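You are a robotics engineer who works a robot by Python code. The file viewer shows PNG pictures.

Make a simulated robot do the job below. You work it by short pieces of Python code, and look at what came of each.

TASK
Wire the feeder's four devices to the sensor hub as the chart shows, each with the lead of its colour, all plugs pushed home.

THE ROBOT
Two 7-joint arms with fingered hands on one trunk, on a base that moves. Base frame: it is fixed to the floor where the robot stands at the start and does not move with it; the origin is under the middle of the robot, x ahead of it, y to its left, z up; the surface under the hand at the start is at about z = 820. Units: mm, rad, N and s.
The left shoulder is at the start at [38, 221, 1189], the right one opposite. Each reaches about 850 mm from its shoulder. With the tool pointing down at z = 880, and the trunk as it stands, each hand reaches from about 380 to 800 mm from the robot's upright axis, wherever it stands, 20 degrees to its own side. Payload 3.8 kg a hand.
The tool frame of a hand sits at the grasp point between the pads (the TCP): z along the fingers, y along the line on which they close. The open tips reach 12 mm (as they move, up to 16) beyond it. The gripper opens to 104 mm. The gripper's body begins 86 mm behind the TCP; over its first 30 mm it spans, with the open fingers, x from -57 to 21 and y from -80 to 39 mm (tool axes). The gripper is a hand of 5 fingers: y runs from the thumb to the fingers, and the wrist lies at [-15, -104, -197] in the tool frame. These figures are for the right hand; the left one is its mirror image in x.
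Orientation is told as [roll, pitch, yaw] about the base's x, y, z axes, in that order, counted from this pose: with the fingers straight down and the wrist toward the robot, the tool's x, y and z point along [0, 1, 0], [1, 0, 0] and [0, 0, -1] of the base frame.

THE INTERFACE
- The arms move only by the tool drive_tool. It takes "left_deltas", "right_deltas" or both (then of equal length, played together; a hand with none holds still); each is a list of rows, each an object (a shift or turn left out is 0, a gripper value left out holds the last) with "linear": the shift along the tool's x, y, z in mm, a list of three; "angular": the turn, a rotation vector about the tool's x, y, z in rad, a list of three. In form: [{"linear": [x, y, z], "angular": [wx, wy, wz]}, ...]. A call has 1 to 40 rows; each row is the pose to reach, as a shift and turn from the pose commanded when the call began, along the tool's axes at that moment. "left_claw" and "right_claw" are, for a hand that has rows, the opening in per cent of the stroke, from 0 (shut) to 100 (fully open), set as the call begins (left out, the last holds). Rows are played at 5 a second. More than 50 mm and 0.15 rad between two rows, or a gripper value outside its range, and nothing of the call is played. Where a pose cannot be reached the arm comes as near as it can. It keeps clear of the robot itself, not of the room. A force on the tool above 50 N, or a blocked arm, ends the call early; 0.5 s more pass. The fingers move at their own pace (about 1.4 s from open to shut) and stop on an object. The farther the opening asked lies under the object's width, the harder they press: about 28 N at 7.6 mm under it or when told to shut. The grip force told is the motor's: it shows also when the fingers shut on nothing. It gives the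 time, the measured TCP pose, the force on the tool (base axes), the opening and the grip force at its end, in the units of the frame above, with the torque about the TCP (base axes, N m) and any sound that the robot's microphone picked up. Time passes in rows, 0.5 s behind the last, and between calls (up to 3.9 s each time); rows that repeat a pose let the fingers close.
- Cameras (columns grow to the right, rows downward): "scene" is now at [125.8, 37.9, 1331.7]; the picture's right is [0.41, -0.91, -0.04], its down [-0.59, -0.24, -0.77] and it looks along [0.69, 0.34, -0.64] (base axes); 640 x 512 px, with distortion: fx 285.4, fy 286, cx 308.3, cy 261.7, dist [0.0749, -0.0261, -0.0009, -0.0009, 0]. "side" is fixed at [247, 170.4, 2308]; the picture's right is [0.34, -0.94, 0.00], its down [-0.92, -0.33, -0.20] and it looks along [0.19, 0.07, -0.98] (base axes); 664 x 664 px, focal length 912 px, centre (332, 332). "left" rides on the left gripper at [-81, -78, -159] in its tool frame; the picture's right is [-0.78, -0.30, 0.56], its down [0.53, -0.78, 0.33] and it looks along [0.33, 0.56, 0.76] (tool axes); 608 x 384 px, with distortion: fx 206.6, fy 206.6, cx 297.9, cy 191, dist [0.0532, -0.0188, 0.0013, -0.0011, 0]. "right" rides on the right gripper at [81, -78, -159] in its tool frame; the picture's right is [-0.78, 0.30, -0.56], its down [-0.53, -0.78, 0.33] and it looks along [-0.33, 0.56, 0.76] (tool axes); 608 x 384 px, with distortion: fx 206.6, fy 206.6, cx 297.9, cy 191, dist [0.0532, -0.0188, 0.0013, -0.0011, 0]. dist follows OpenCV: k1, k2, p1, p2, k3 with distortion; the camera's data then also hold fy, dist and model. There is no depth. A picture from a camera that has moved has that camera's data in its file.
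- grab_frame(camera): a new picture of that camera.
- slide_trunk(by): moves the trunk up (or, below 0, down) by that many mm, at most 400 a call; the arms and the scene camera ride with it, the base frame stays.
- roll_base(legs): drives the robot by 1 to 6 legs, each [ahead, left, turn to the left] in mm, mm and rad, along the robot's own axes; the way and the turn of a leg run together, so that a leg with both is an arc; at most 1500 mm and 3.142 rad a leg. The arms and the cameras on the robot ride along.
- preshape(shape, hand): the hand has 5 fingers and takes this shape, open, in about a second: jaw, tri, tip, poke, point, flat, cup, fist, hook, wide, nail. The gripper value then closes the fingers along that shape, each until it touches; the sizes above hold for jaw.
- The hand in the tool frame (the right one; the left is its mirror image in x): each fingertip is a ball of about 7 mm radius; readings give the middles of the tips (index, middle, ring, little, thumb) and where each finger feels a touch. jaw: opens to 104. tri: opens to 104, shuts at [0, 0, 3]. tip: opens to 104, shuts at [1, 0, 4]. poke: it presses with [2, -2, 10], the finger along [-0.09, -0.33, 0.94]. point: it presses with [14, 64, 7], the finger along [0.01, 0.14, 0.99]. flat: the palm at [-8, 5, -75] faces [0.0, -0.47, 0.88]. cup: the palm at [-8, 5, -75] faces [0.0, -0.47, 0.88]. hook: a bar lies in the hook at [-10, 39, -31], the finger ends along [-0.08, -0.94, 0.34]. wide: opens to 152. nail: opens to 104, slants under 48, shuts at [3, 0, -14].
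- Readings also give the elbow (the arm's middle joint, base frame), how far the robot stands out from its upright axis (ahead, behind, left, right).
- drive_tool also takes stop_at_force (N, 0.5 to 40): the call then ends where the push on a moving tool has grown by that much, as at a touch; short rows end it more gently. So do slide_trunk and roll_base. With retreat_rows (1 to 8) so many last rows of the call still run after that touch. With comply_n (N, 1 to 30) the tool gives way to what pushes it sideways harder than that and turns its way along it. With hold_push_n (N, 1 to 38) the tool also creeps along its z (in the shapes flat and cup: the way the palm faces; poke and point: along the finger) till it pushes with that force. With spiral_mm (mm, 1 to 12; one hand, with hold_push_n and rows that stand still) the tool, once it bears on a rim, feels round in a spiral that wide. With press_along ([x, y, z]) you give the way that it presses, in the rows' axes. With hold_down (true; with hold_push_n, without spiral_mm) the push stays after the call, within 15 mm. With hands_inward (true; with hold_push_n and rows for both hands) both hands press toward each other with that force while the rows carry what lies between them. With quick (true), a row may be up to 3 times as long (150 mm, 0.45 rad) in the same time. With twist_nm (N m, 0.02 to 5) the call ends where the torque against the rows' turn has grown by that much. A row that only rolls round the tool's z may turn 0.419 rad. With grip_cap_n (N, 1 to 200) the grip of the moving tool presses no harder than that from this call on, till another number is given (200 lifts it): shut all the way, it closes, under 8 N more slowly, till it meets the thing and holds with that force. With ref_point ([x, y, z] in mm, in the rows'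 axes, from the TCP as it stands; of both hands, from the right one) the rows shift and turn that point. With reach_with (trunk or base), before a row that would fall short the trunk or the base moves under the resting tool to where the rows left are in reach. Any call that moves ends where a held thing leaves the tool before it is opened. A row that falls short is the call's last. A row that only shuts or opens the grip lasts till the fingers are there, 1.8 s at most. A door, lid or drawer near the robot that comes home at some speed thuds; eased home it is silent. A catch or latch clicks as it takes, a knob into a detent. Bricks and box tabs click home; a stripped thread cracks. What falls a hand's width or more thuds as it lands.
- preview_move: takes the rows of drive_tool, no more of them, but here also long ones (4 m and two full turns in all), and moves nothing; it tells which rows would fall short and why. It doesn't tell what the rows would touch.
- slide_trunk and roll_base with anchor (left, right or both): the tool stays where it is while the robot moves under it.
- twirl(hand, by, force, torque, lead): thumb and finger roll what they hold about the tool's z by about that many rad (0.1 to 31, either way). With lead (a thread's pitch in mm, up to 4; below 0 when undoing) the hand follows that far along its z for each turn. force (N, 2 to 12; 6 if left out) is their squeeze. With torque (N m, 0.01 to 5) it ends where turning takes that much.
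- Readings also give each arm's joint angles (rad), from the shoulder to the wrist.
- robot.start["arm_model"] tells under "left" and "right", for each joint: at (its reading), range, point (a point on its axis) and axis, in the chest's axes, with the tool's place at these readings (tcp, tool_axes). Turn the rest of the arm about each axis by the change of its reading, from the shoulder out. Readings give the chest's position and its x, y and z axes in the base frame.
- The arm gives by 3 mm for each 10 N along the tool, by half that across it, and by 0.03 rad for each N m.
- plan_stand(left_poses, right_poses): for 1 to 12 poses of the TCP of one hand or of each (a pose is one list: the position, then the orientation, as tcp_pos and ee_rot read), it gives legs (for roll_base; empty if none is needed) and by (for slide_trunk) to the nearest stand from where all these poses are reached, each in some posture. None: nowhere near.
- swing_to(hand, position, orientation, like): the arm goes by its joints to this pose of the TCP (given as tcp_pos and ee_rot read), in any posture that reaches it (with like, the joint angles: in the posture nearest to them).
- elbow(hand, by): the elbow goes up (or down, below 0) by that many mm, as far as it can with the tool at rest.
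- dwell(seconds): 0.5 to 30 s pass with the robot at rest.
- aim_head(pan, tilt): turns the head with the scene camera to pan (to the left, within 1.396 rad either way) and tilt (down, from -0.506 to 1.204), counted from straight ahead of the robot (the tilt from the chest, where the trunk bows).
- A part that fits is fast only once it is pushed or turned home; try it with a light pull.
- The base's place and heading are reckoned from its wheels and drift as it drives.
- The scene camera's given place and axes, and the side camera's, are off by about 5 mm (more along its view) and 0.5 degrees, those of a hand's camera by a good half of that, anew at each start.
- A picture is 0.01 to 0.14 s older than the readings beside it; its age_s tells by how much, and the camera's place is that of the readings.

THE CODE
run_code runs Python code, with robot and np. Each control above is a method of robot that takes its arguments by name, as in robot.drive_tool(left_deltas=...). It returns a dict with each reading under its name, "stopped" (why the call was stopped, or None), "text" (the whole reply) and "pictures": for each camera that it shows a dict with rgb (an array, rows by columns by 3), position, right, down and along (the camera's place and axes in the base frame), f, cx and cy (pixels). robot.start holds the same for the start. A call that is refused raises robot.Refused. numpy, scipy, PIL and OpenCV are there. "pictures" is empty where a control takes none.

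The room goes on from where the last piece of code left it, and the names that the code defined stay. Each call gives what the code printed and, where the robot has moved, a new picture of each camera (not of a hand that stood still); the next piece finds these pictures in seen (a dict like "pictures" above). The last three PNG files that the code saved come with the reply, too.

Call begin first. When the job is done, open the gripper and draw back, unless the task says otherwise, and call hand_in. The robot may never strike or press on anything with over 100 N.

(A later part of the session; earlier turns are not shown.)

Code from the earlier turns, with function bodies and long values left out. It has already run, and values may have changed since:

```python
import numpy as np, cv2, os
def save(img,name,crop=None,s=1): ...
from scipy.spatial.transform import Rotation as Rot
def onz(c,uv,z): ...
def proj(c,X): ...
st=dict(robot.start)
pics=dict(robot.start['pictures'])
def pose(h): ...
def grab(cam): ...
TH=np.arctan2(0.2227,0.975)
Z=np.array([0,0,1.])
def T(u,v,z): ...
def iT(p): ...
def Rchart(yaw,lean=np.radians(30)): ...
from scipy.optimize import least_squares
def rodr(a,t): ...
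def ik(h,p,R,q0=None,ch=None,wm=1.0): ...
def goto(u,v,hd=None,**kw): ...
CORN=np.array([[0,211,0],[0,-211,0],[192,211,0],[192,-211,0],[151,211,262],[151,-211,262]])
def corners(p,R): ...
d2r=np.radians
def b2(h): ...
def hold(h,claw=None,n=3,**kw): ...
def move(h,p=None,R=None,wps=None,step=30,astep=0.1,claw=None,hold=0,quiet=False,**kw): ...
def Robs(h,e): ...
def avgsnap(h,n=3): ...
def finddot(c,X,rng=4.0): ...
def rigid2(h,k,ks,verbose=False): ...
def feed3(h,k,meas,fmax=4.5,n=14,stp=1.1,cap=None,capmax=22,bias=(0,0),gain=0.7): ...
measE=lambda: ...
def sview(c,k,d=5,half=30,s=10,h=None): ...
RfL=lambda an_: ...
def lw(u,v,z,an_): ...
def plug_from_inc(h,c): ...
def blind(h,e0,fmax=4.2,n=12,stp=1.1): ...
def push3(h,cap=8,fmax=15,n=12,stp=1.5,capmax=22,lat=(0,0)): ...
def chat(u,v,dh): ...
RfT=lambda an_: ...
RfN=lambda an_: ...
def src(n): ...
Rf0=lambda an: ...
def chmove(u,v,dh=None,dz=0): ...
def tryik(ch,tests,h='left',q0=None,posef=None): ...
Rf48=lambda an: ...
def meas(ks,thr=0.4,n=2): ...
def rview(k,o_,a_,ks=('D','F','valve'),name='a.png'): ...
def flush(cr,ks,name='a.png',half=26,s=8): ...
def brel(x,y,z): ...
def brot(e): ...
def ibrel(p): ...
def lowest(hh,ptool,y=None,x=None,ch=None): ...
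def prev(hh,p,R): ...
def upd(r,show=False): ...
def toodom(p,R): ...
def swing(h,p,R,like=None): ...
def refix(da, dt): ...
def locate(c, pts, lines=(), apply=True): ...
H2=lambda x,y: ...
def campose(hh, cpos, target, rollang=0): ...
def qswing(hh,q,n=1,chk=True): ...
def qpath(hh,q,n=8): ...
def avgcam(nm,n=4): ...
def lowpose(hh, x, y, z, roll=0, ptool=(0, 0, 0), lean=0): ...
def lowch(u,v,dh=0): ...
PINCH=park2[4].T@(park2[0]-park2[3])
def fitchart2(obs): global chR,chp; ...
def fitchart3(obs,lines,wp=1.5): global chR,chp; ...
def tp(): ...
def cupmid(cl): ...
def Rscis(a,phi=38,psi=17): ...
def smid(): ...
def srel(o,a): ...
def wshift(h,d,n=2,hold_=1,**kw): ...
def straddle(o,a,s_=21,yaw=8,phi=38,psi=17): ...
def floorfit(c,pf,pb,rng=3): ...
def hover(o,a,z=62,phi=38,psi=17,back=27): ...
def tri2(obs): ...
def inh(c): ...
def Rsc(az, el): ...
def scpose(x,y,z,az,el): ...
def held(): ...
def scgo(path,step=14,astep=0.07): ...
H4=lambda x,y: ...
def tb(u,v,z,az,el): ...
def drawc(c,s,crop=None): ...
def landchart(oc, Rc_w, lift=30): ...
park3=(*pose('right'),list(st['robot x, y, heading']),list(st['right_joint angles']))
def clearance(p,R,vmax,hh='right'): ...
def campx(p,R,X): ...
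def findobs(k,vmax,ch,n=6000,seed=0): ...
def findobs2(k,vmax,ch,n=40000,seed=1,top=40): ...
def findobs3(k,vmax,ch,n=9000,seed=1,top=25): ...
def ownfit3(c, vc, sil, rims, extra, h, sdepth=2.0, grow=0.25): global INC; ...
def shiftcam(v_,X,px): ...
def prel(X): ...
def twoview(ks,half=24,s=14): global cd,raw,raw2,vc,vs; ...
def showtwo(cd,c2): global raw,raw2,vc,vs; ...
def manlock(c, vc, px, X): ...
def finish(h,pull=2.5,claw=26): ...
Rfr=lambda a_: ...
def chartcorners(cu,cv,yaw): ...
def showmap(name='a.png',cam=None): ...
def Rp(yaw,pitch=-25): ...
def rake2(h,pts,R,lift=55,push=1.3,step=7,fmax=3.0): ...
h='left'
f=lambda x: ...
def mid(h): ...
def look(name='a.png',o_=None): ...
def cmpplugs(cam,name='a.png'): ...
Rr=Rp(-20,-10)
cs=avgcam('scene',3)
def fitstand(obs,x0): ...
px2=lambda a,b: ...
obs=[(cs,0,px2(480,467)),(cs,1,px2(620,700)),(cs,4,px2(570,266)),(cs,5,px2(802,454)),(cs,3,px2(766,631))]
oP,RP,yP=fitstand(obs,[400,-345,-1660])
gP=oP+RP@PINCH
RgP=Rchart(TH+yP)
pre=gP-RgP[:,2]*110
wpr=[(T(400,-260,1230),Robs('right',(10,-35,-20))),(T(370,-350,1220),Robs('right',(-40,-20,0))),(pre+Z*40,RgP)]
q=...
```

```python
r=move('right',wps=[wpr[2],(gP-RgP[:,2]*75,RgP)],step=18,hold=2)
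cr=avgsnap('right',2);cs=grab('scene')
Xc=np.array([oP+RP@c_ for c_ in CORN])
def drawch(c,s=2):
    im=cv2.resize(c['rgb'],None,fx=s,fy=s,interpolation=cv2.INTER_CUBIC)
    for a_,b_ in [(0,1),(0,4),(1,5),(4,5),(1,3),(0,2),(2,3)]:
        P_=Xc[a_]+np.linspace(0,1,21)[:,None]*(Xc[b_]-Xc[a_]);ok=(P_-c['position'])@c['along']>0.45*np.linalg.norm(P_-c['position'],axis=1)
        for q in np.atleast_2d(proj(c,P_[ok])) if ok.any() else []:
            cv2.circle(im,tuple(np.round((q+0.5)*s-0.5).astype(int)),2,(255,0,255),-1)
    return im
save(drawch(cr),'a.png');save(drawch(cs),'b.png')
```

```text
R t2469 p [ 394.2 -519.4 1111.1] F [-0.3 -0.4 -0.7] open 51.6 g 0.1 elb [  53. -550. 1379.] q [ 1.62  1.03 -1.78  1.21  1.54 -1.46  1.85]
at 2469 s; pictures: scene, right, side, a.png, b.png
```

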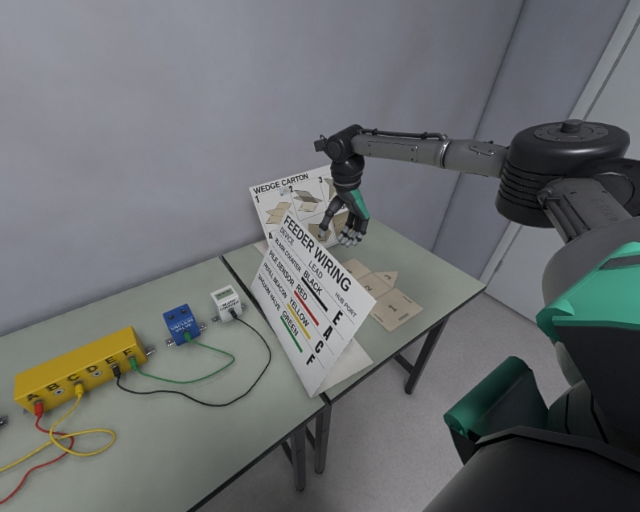

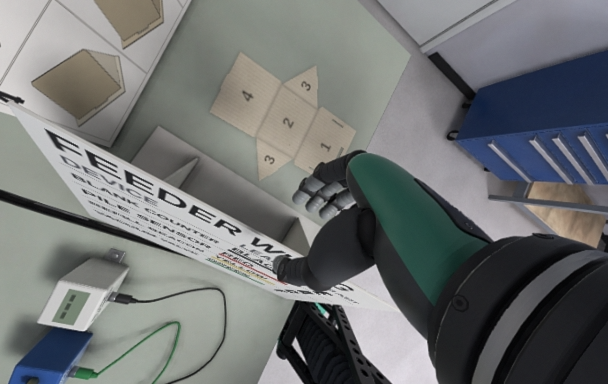

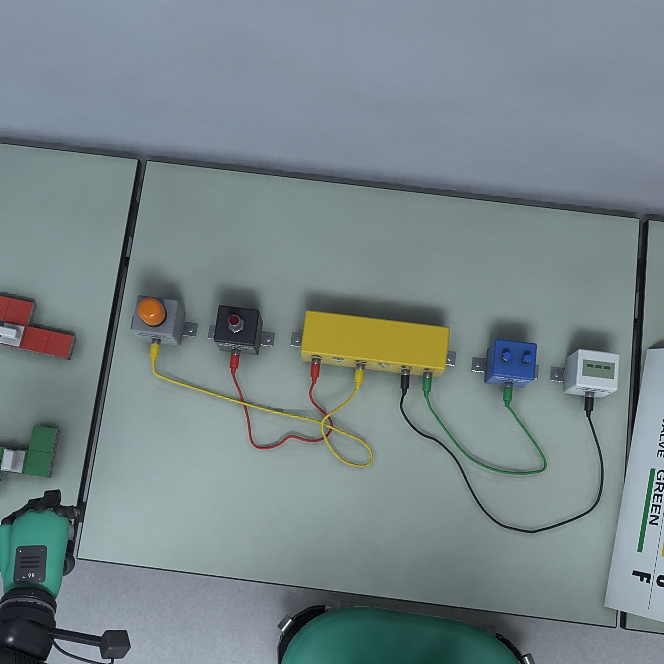

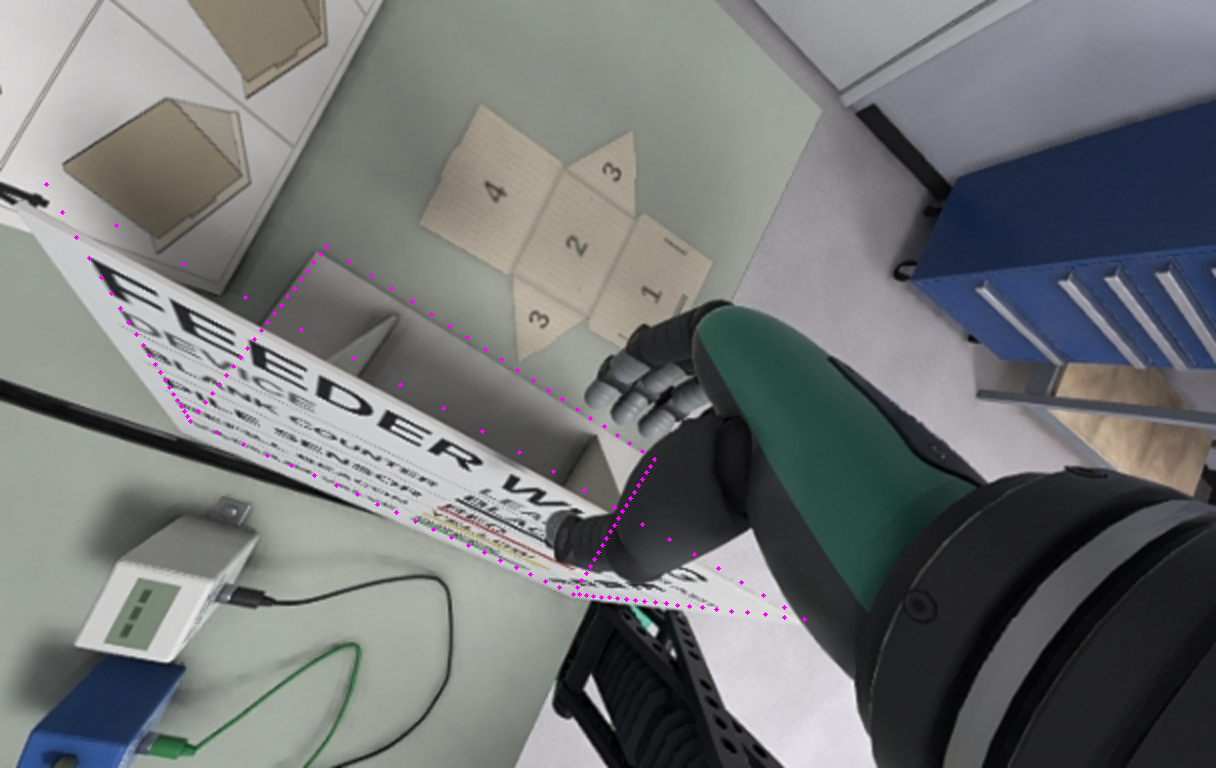

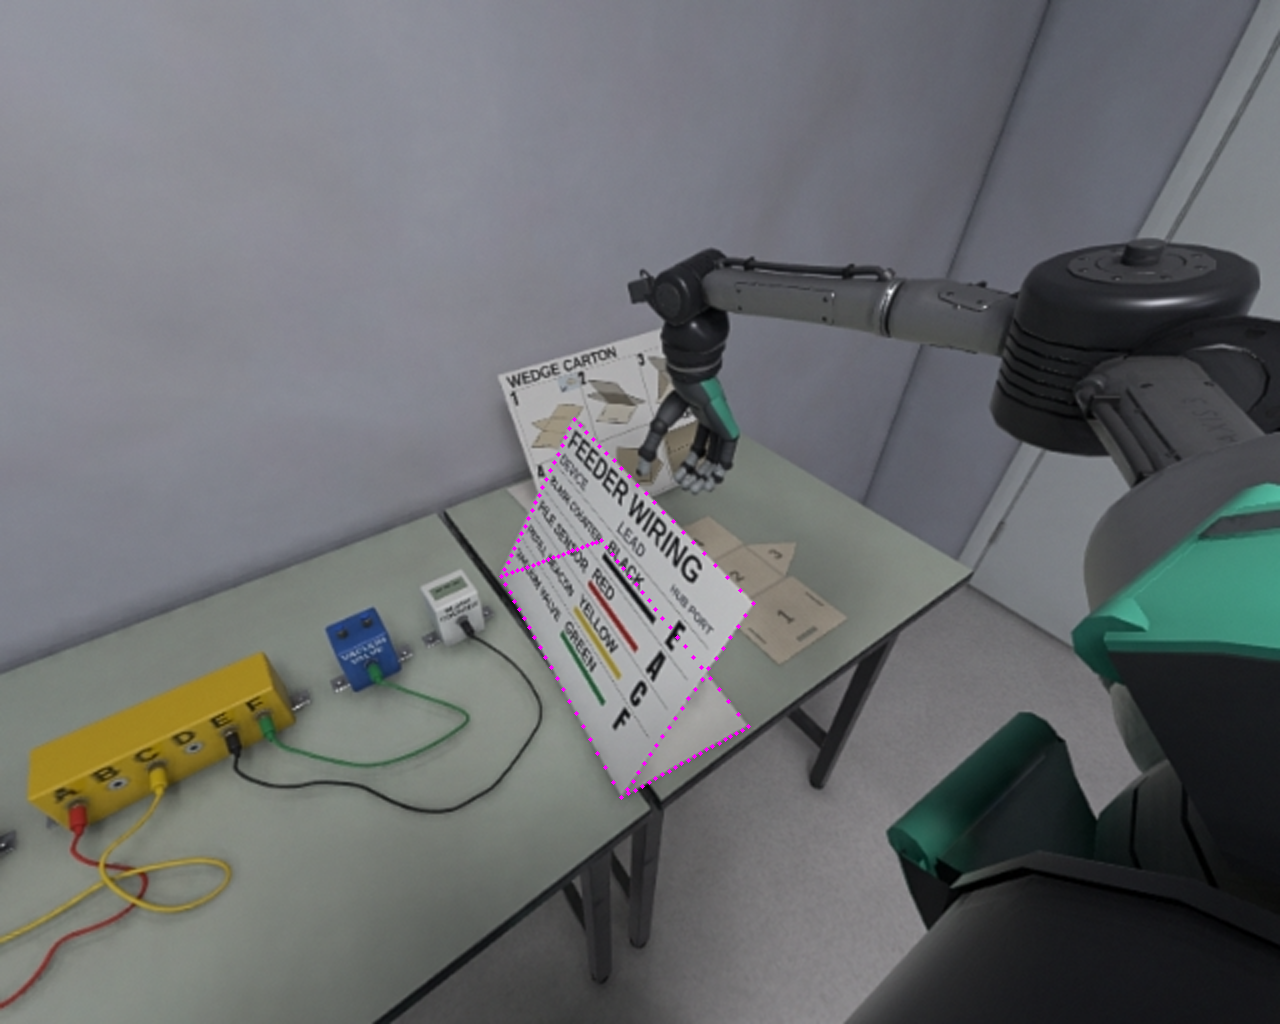

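```python
gq=gP-RgP[:,1]*4
r=move('right',gq,RgP,step=8,hold=2,stop_at_force=2.5)
r=hold('right',25,4);b2('right');print(st.get('right_touch'))
cr=avgsnap('right',2);save(drawch(cr),'a.png')
```

```text
R t2472 p [ 395.2 -477.6 1047.5] F [-1.  -0.6 -0.1] open 51.6 g 0.0 elb [  67. -537. 1358.] q [ 1.5   0.96 -1.79  1.24  1.5  -1.34  1.98]
R t2474 p [ 395.1 -477.8 1047.7] F [-0.1  0.3  0.6] open 25.4 g 0.0 elb [  67. -537. 1358.] q [ 1.5   0.96 -1.79  1.24  1.5  -1.34  1.98]
[[6.3, 0.5, 3.9], [-11.0, -1.5, 3.2], [-26.8, -2.0, 0.2], [-42.1, -1.5, -12.4], [-0.4, -2.5, 2.9]]
at 2474 s; pictures: scene, right, side, a.png
```

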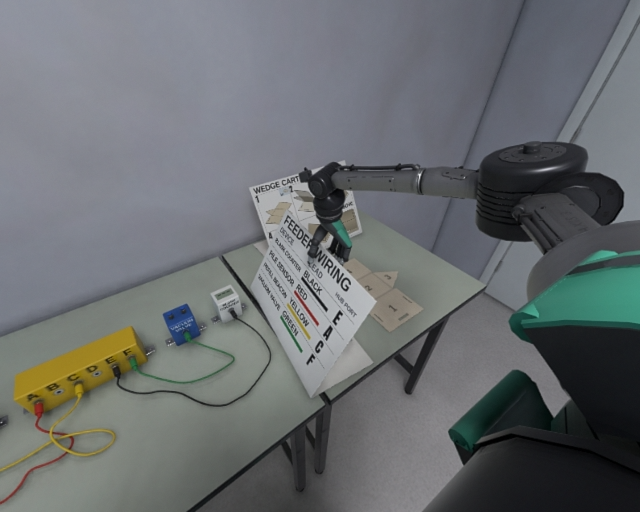

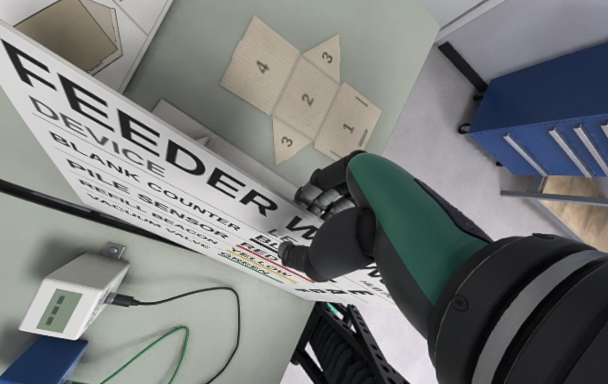

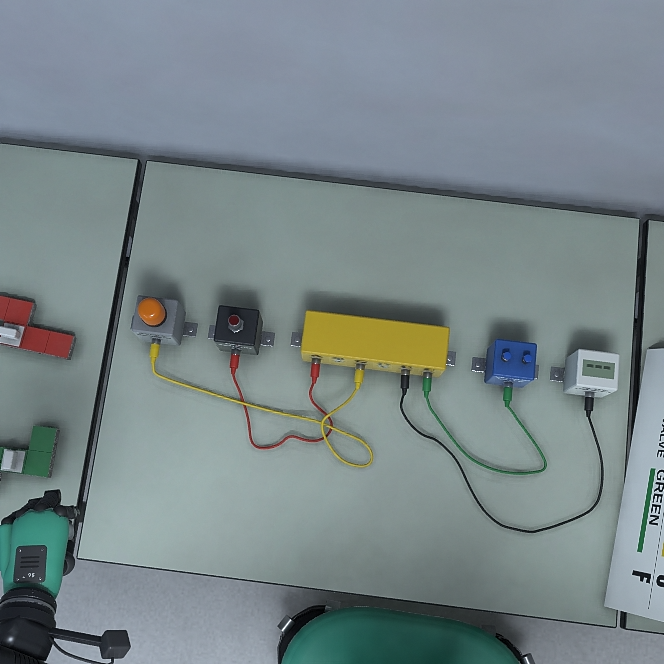

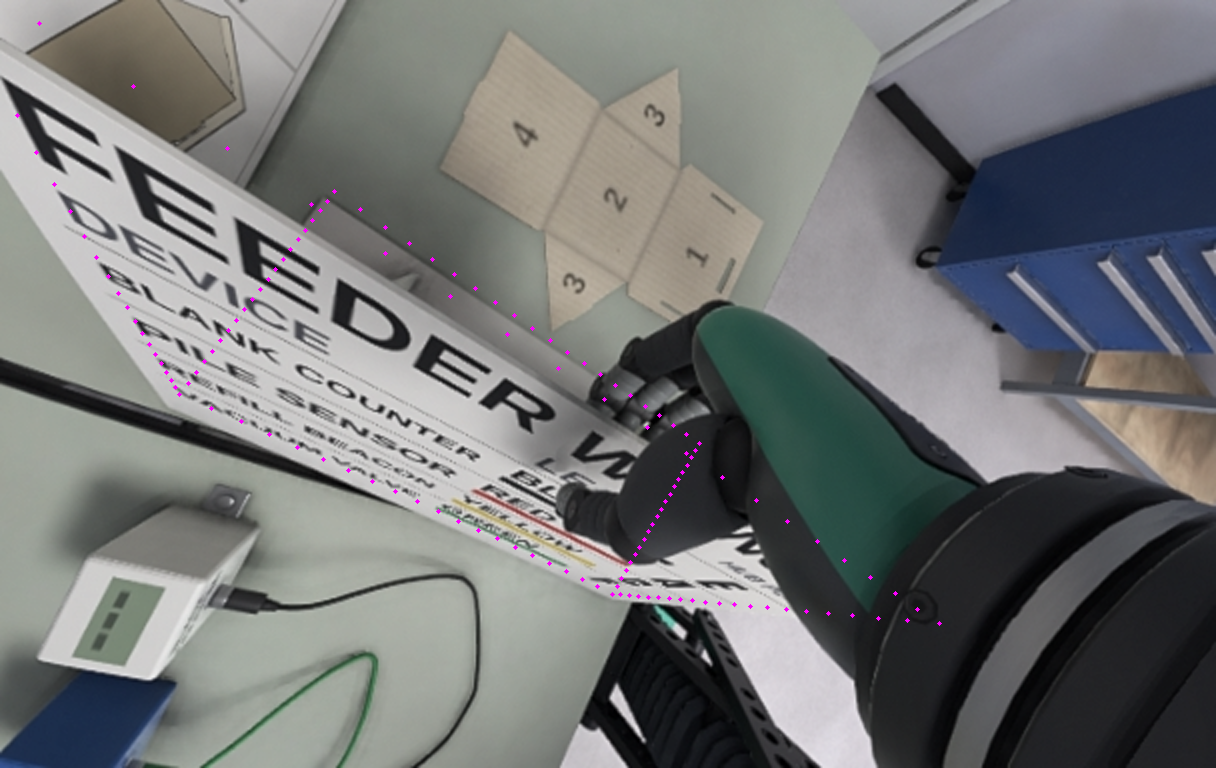

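```python
wshift('right',-RgP[:,1]*2,1,1)
r=hold('right',12,4);b2('right');print(r.get('right_touch'))
r=hold('right',0,7,grip_cap_n=28);b2('right');print(r.get('right_touch'),iT(st['right_mean force']).round(1))
p,R=pose('right');chp=R.T@(oP-p);chR=R.T@RP
cr=avgsnap('right',2);cs=grab('scene');save(drawch(cr),'a.png');save(drawch(cs),'b.png')
```

```text
R t2476 p [ 397.7 -476.1 1047. ] F [ 0.5 -0.3  0.7] open 13.0 g 0.0 elb [  70. -535. 1354.] q [ 1.5   0.96 -1.79  1.23  1.5  -1.35  1.98]
None
R t2478 p [ 398.  -477.4 1046.7] F [ 0.1  0.7 -0.4] open 0.1 g 28.1 elb [  68. -535. 1356.] q [ 1.5   0.96 -1.79  1.24  1.5  -1.34  1.98]
[[5.5, 2.3, 3.8], [-12.3, 2.5, 2.8], [-27.4, 0.7, 0.4], [-42.4, -0.3, -12.7], [0.7, -2.2, 2.1]] [-0.1  0.2  0. ]
at 2478 s; pictures: scene, right, side, a.png, b.png
```

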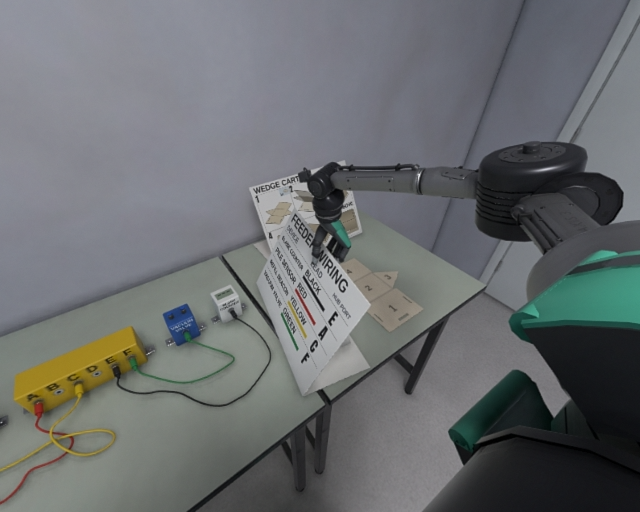

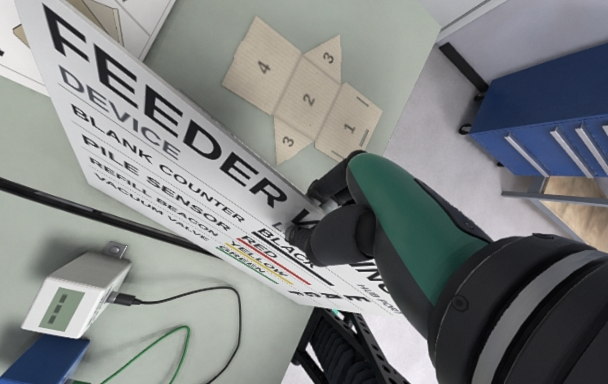

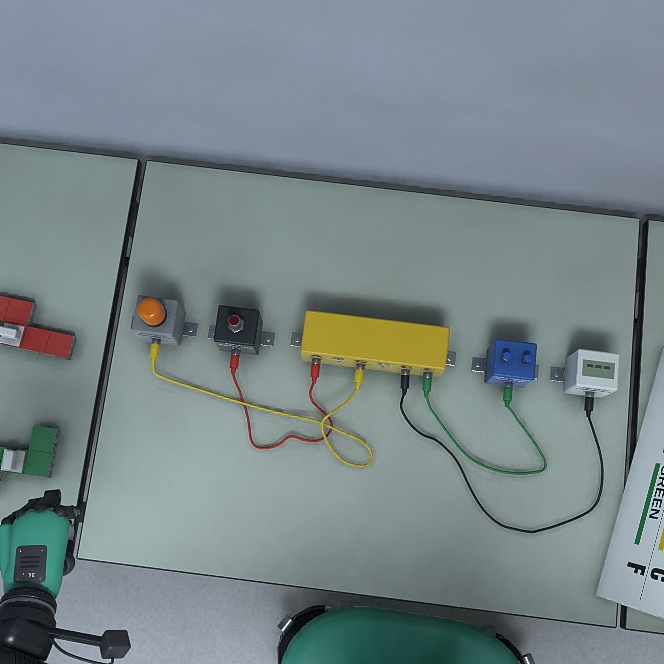

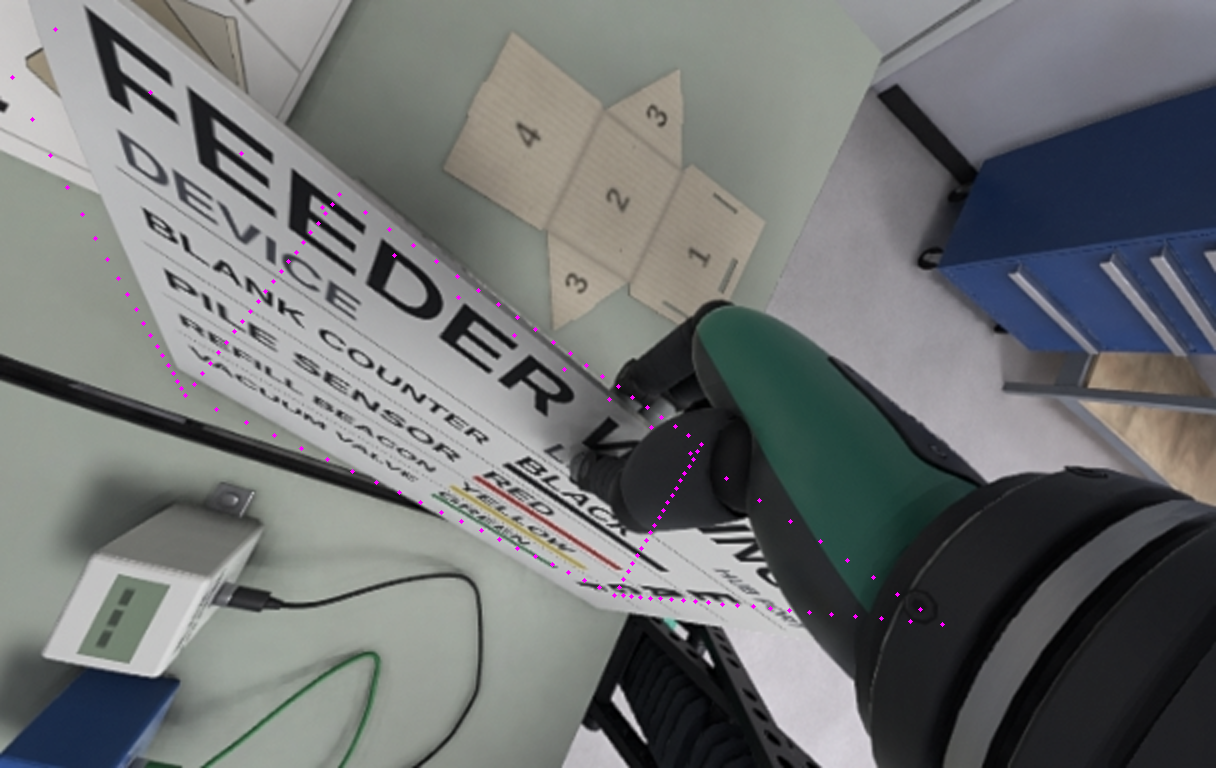

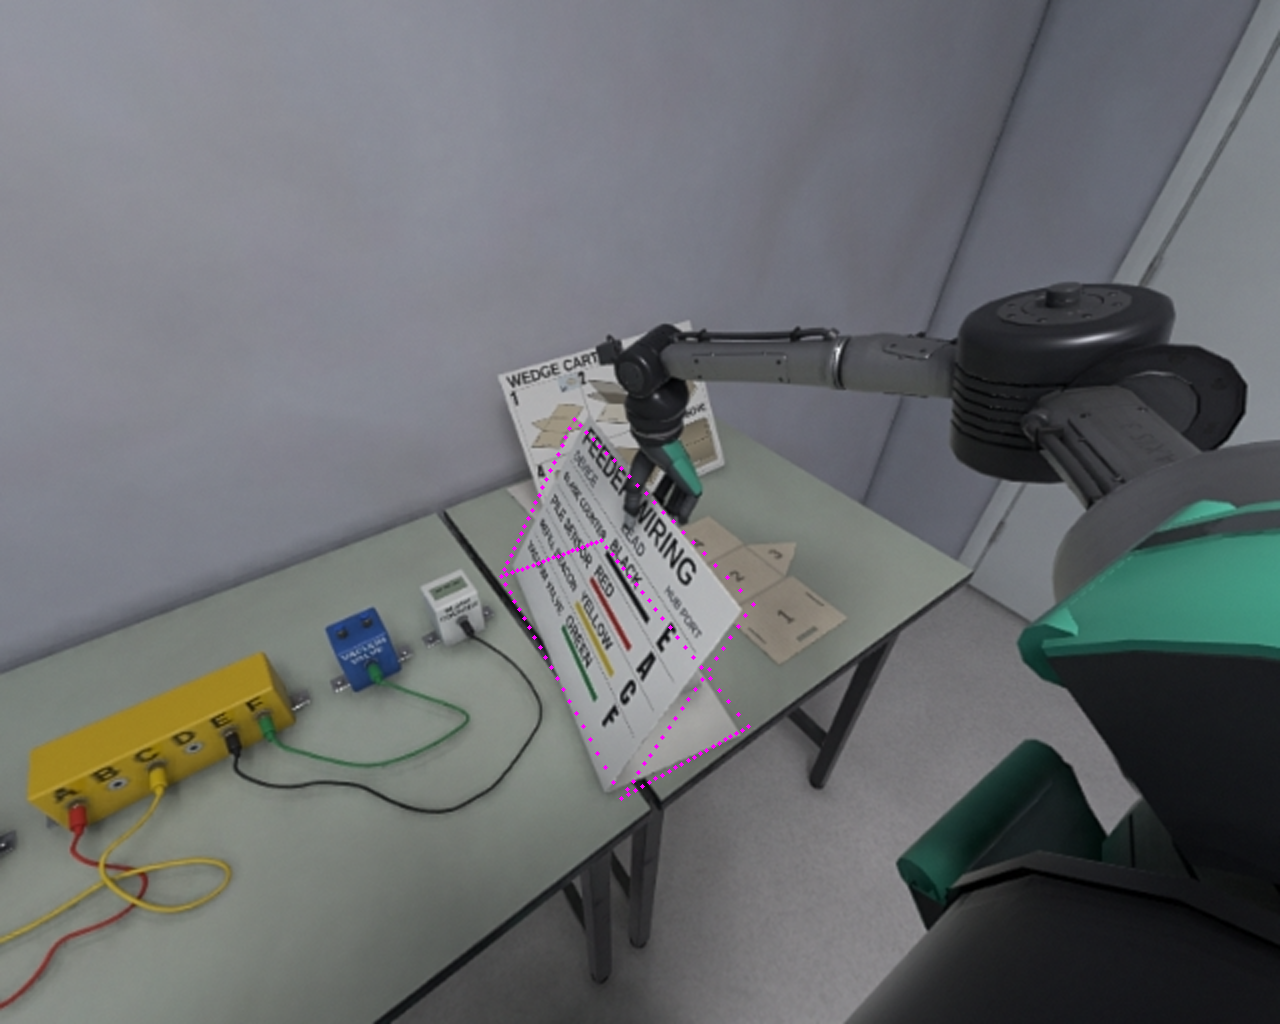

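```python
obs=[(cs,0,px2(509,572)),(cs,1,px2(610,793)),(cs,4,px2(588,413)),(cs,5,px2(742,606)),(cs,3,px2(738,739))]
oP,RP,yP=fitstand(obs,[400,-345,-1760])
p,R=pose('right');chp=R.T@(oP-p);chR=R.T@RP
r=move('right',p+Z*25,R,step=5,hold=2);print(iT(st['right_mean force']).round(1))
r=move('right',p+Z*115,R,step=9,hold=3);print(iT(st['right_mean force']).round(1))
p,R=pose('right');Xc=np.array([p+R@(chp+chR@c_) for c_ in CORN])
cs=grab('scene');save(drawch(cs),'b.png')
```

```text
res [ 0.7 -1.8 -1.5  0.8 -0.9  1.7  0.2  1.5  1.7 -2.6] yaw -100.9 centre [ 405.  -450.5  820. ]
[[ 630. -396.  820.]
 [ 216. -316.  820.]
 [ 594. -585.  820.]
 [ 180. -505.  820.]
 [ 602. -545. 1082.]
 [ 187. -464. 1082.]]
R t2479 p [ 398.3 -477.3 1072.7] F [ 0.   0.4 -2.3] open 0.1 g 28.0 elb [  63. -540. 1367.] q [ 1.54  0.98 -1.76  1.26  1.51 -1.4   1.97]
[ 0.1  0.1 -2.4]
R t2482 p [ 396.8 -478.  1161.8] F [ 0.1 -0.3 -3.3] open 0.1 g 27.9 elb [  57. -544. 1397.] q [ 1.71  1.01 -1.74  1.31  1.53 -1.58  1.97]
[-0.2 -0.1 -3.1]
at 2482 s; pictures: scene, right, side, b.png
```

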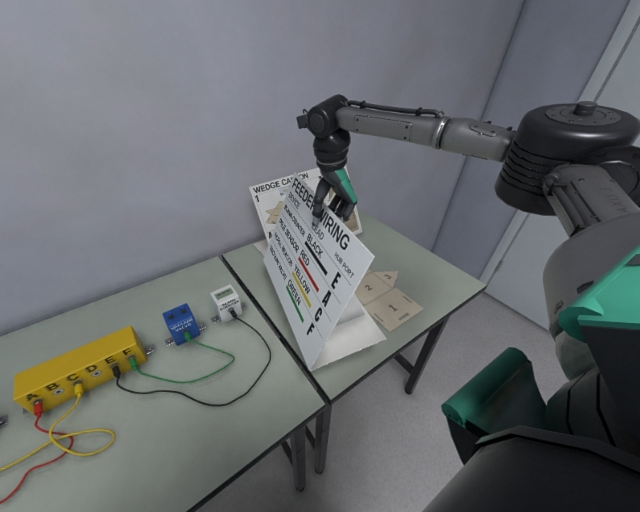

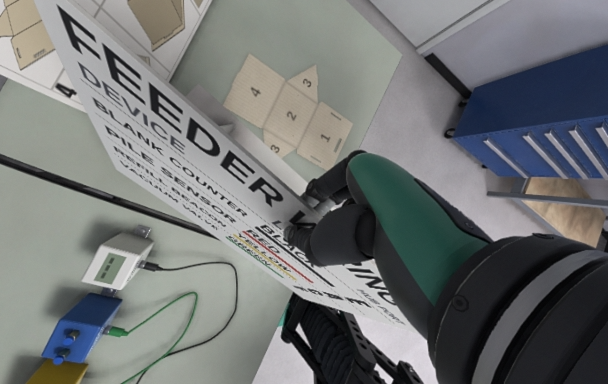

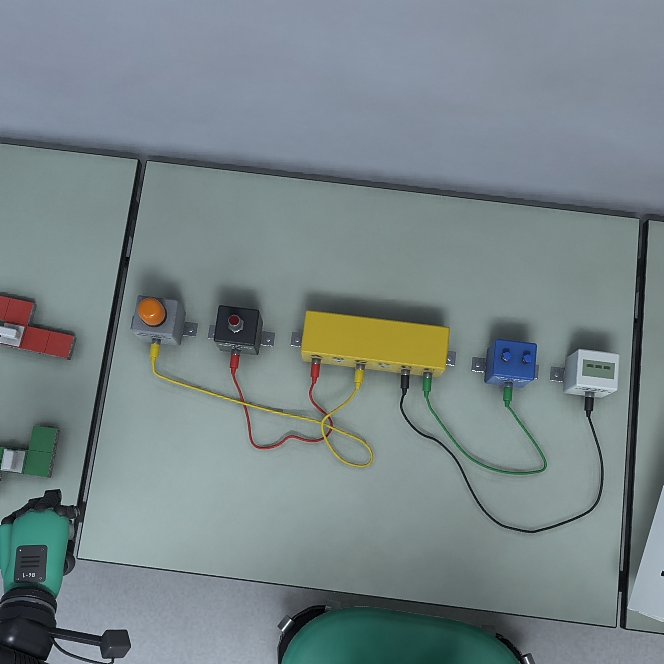

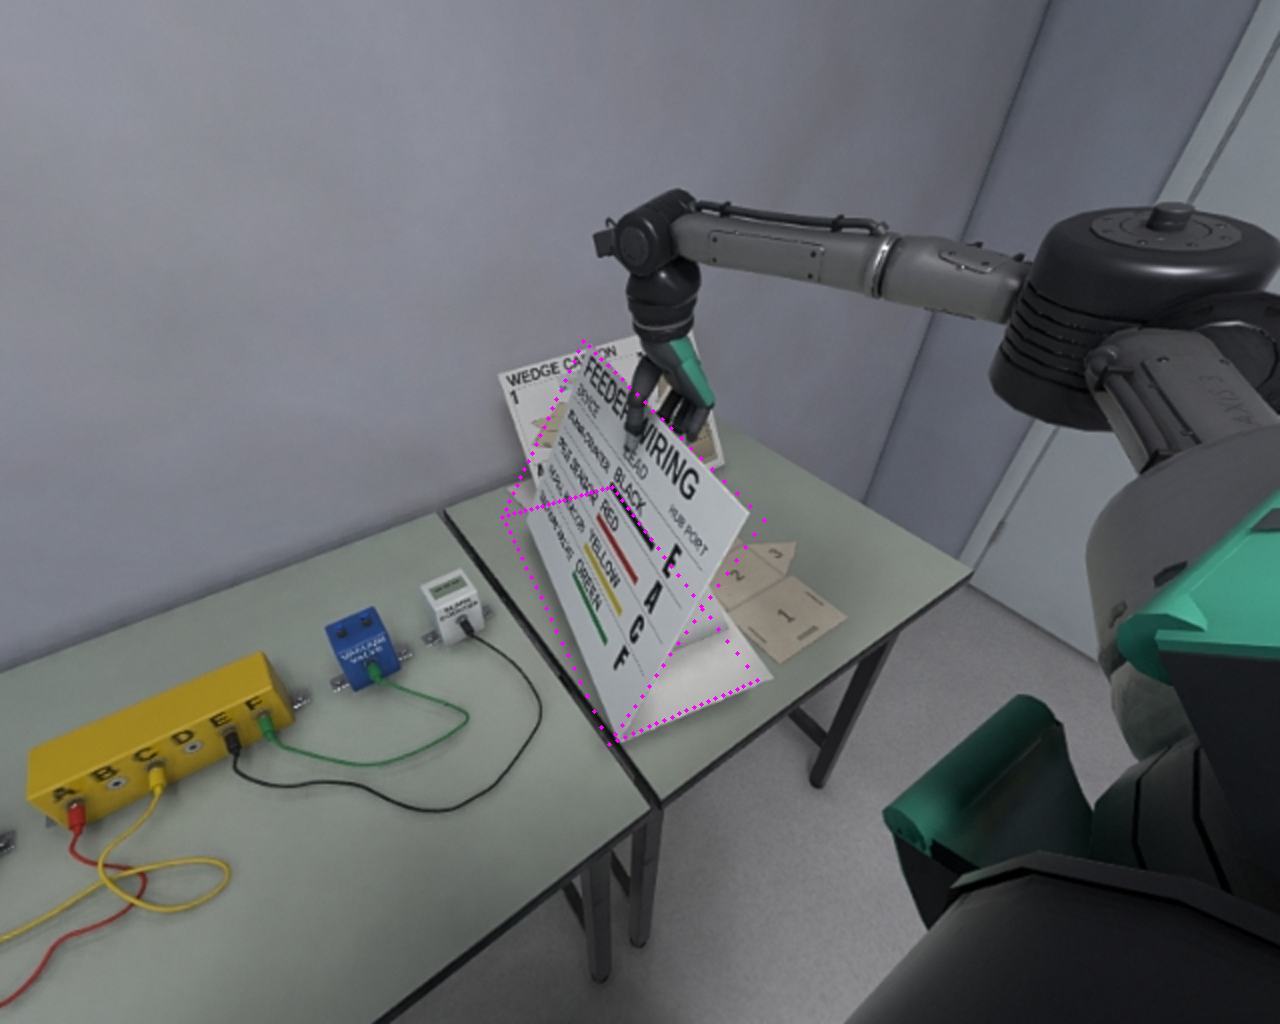

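```python
fitchart2([(cs,0,px2(528,519)),(cs,1,px2(620,741)),(cs,4,px2(590,346)),(cs,5,px2(749,513)),(cs,3,px2(772,679))])
p,R=pose('right')
def cyaw(R_): e=(R_@chR)[:,1];e=iT(e);return np.degrees(np.arctan2(-e[0],e[1]))
y0=cyaw(R);print('yaw',y0)
path=[(T(375,-450,1175),rodr(Z,d2r(15))@R),(T(365,-400,1175),rodr(Z,d2r(45))@R),(T(360,-330,1170),rodr(Z,d2r(75))@R),(T(360,-230,1160),rodr(Z,d2r(-y0))@R)]
q=None
for p_,R_ in path:
    q,e1,e2,m=ik('right',p_,R_,q);print(q.round(2),round(e1,1),round(e2,3),round(m,2));print(corners(p_,R_)[:4].tolist())
```

```text
res [-0.6  1.6 -0.6  1.7 -0.9 -1.  -1.3  0.7  0.8 -0.3  0.2 -5.4  0.4]
rpy [  -2.4   -6.7 -104. ]
[[ 617. -432.  914.]
 [ 208. -328.  932.]
 [ 571. -617.  937.]
 [ 162. -513.  954.]
 [ 599. -551. 1192.]
 [ 190. -447. 1210.]]
yaw -104.30903308791778
[ 1.68  1.07 -1.66  1.47  1.49 -1.61  1.8 ] 0.0 0.0 0.4
[[576.0, -349.0, 928.0], [154.0, -354.0, 945.0], [579.0, -539.0, 950.0], [157.0, -544.0, 967.0]]
[ 1.66  1.03 -1.63  1.54  1.49 -1.56  1.4 ] 0.0 0.0 0.45
[[488.0, -212.0, 928.0], [126.0, -427.0, 945.0], [586.0, -375.0, 950.0], [224.0, -591.0, 967.0]]
[ 1.65  0.9  -1.62  1.57  1.51 -1.5   1.03] 0.0 0.0 0.51
[[373.0, -105.0, 923.0], [166.0, -473.0, 940.0], [539.0, -198.0, 945.0], [333.0, -566.0, 962.0]]
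[ 1.62  0.66 -1.62  1.51  1.53 -1.45  0.7 ] 0.0 0.0 0.56
[[261.0, -28.0, 913.0], [261.0, -450.0, 930.0], [452.0, -27.0, 935.0], [452.0, -449.0, 952.0]]
at 2482 s; pictures: none, as the robot has not moved
```

```python
path=[(p_+Z*12,R_) for p_,R_ in path]
r=move('right',wps=path,step=12,astep=0.05,hold=3)
p,R=pose('right');Xc=np.array([p+R@(chp+chR@c_) for c_ in CORN])
upd(robot.aim_head(pan=-0.2,tilt=0.75))
cs=grab('scene');save(drawch(cs),'b.png')
```

```text
R t2491 p [ 360.7 -227.6 1171.7] F [-0.3  0.6 -2.7] open 0.1 g 28.4 elb [ 129. -469. 1398.] q [ 1.64  0.66 -1.63  1.51  1.55 -1.45  0.7 ]
at 2492 s; pictures: scene, right, side, b.png
```

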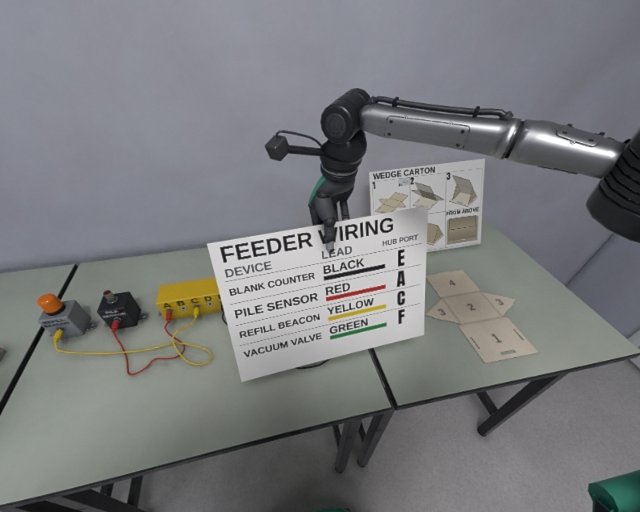

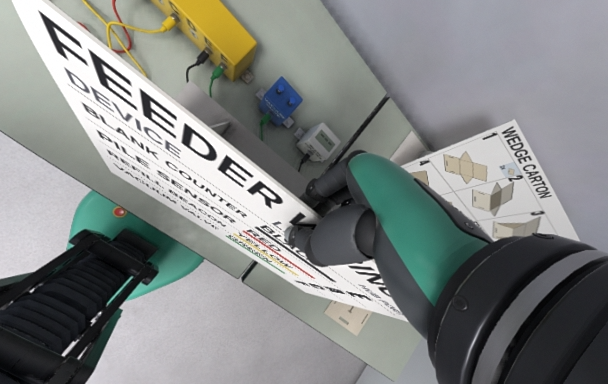

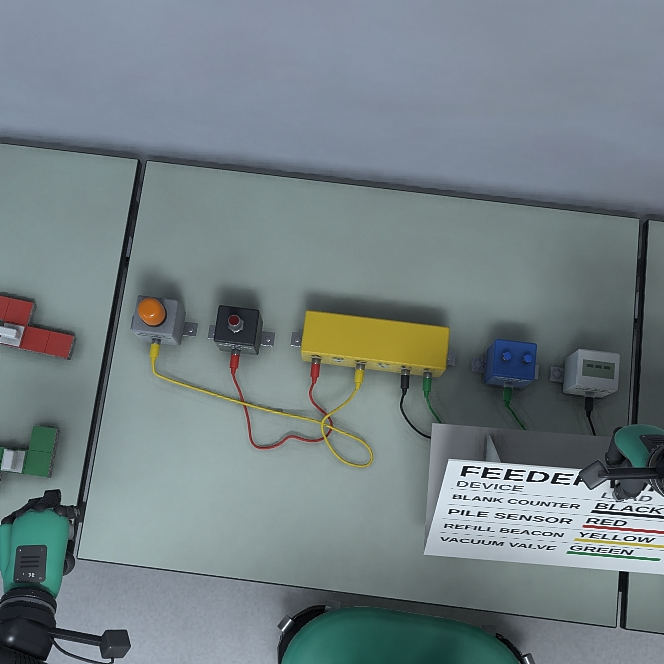

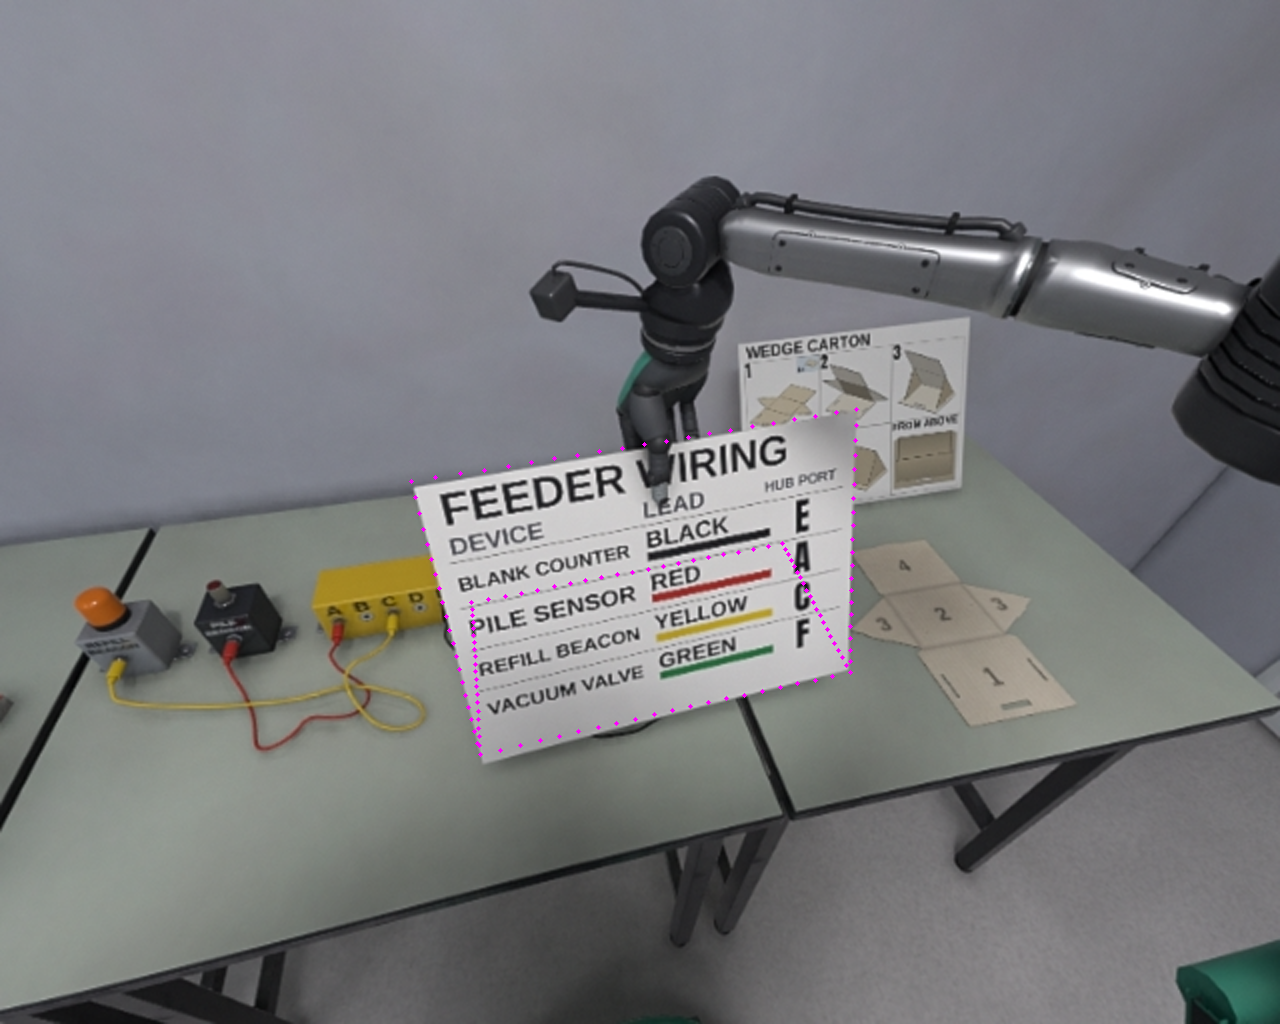

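```python
goto(-200,235)
upd(robot.aim_head(pan=-0.1,tilt=0.85))
b2('right')
p,R=pose('right');Xc=np.array([p+R@(chp+chR@c_) for c_ in CORN])
cs=grab('scene');save(drawch(cs),'b.png');cd=avgcam('side',3);save(drawch(cd),'a.png')
```

```text
> right_touch: [[7.3, 3.5, 4.1], [-10.2, 0.9, 4.6], [-26.1, -0.8, 0.0], -, [-0.2, -0.6, 2.0]]
  > stops so far: 1
base [-201.88  236.31    0.  ] 0.21620946008391972
R t2496 p [ 288.    98.3 1171.7] F [ 0.4  0.7 -3.6] open 0.1 g 28.2 elb [  57. -142. 1398.] q [ 1.64  0.66 -1.63  1.51  1.55 -1.45  0.7 ]
at 2496 s; pictures: scene, right, left, side, b.png, a.png
```

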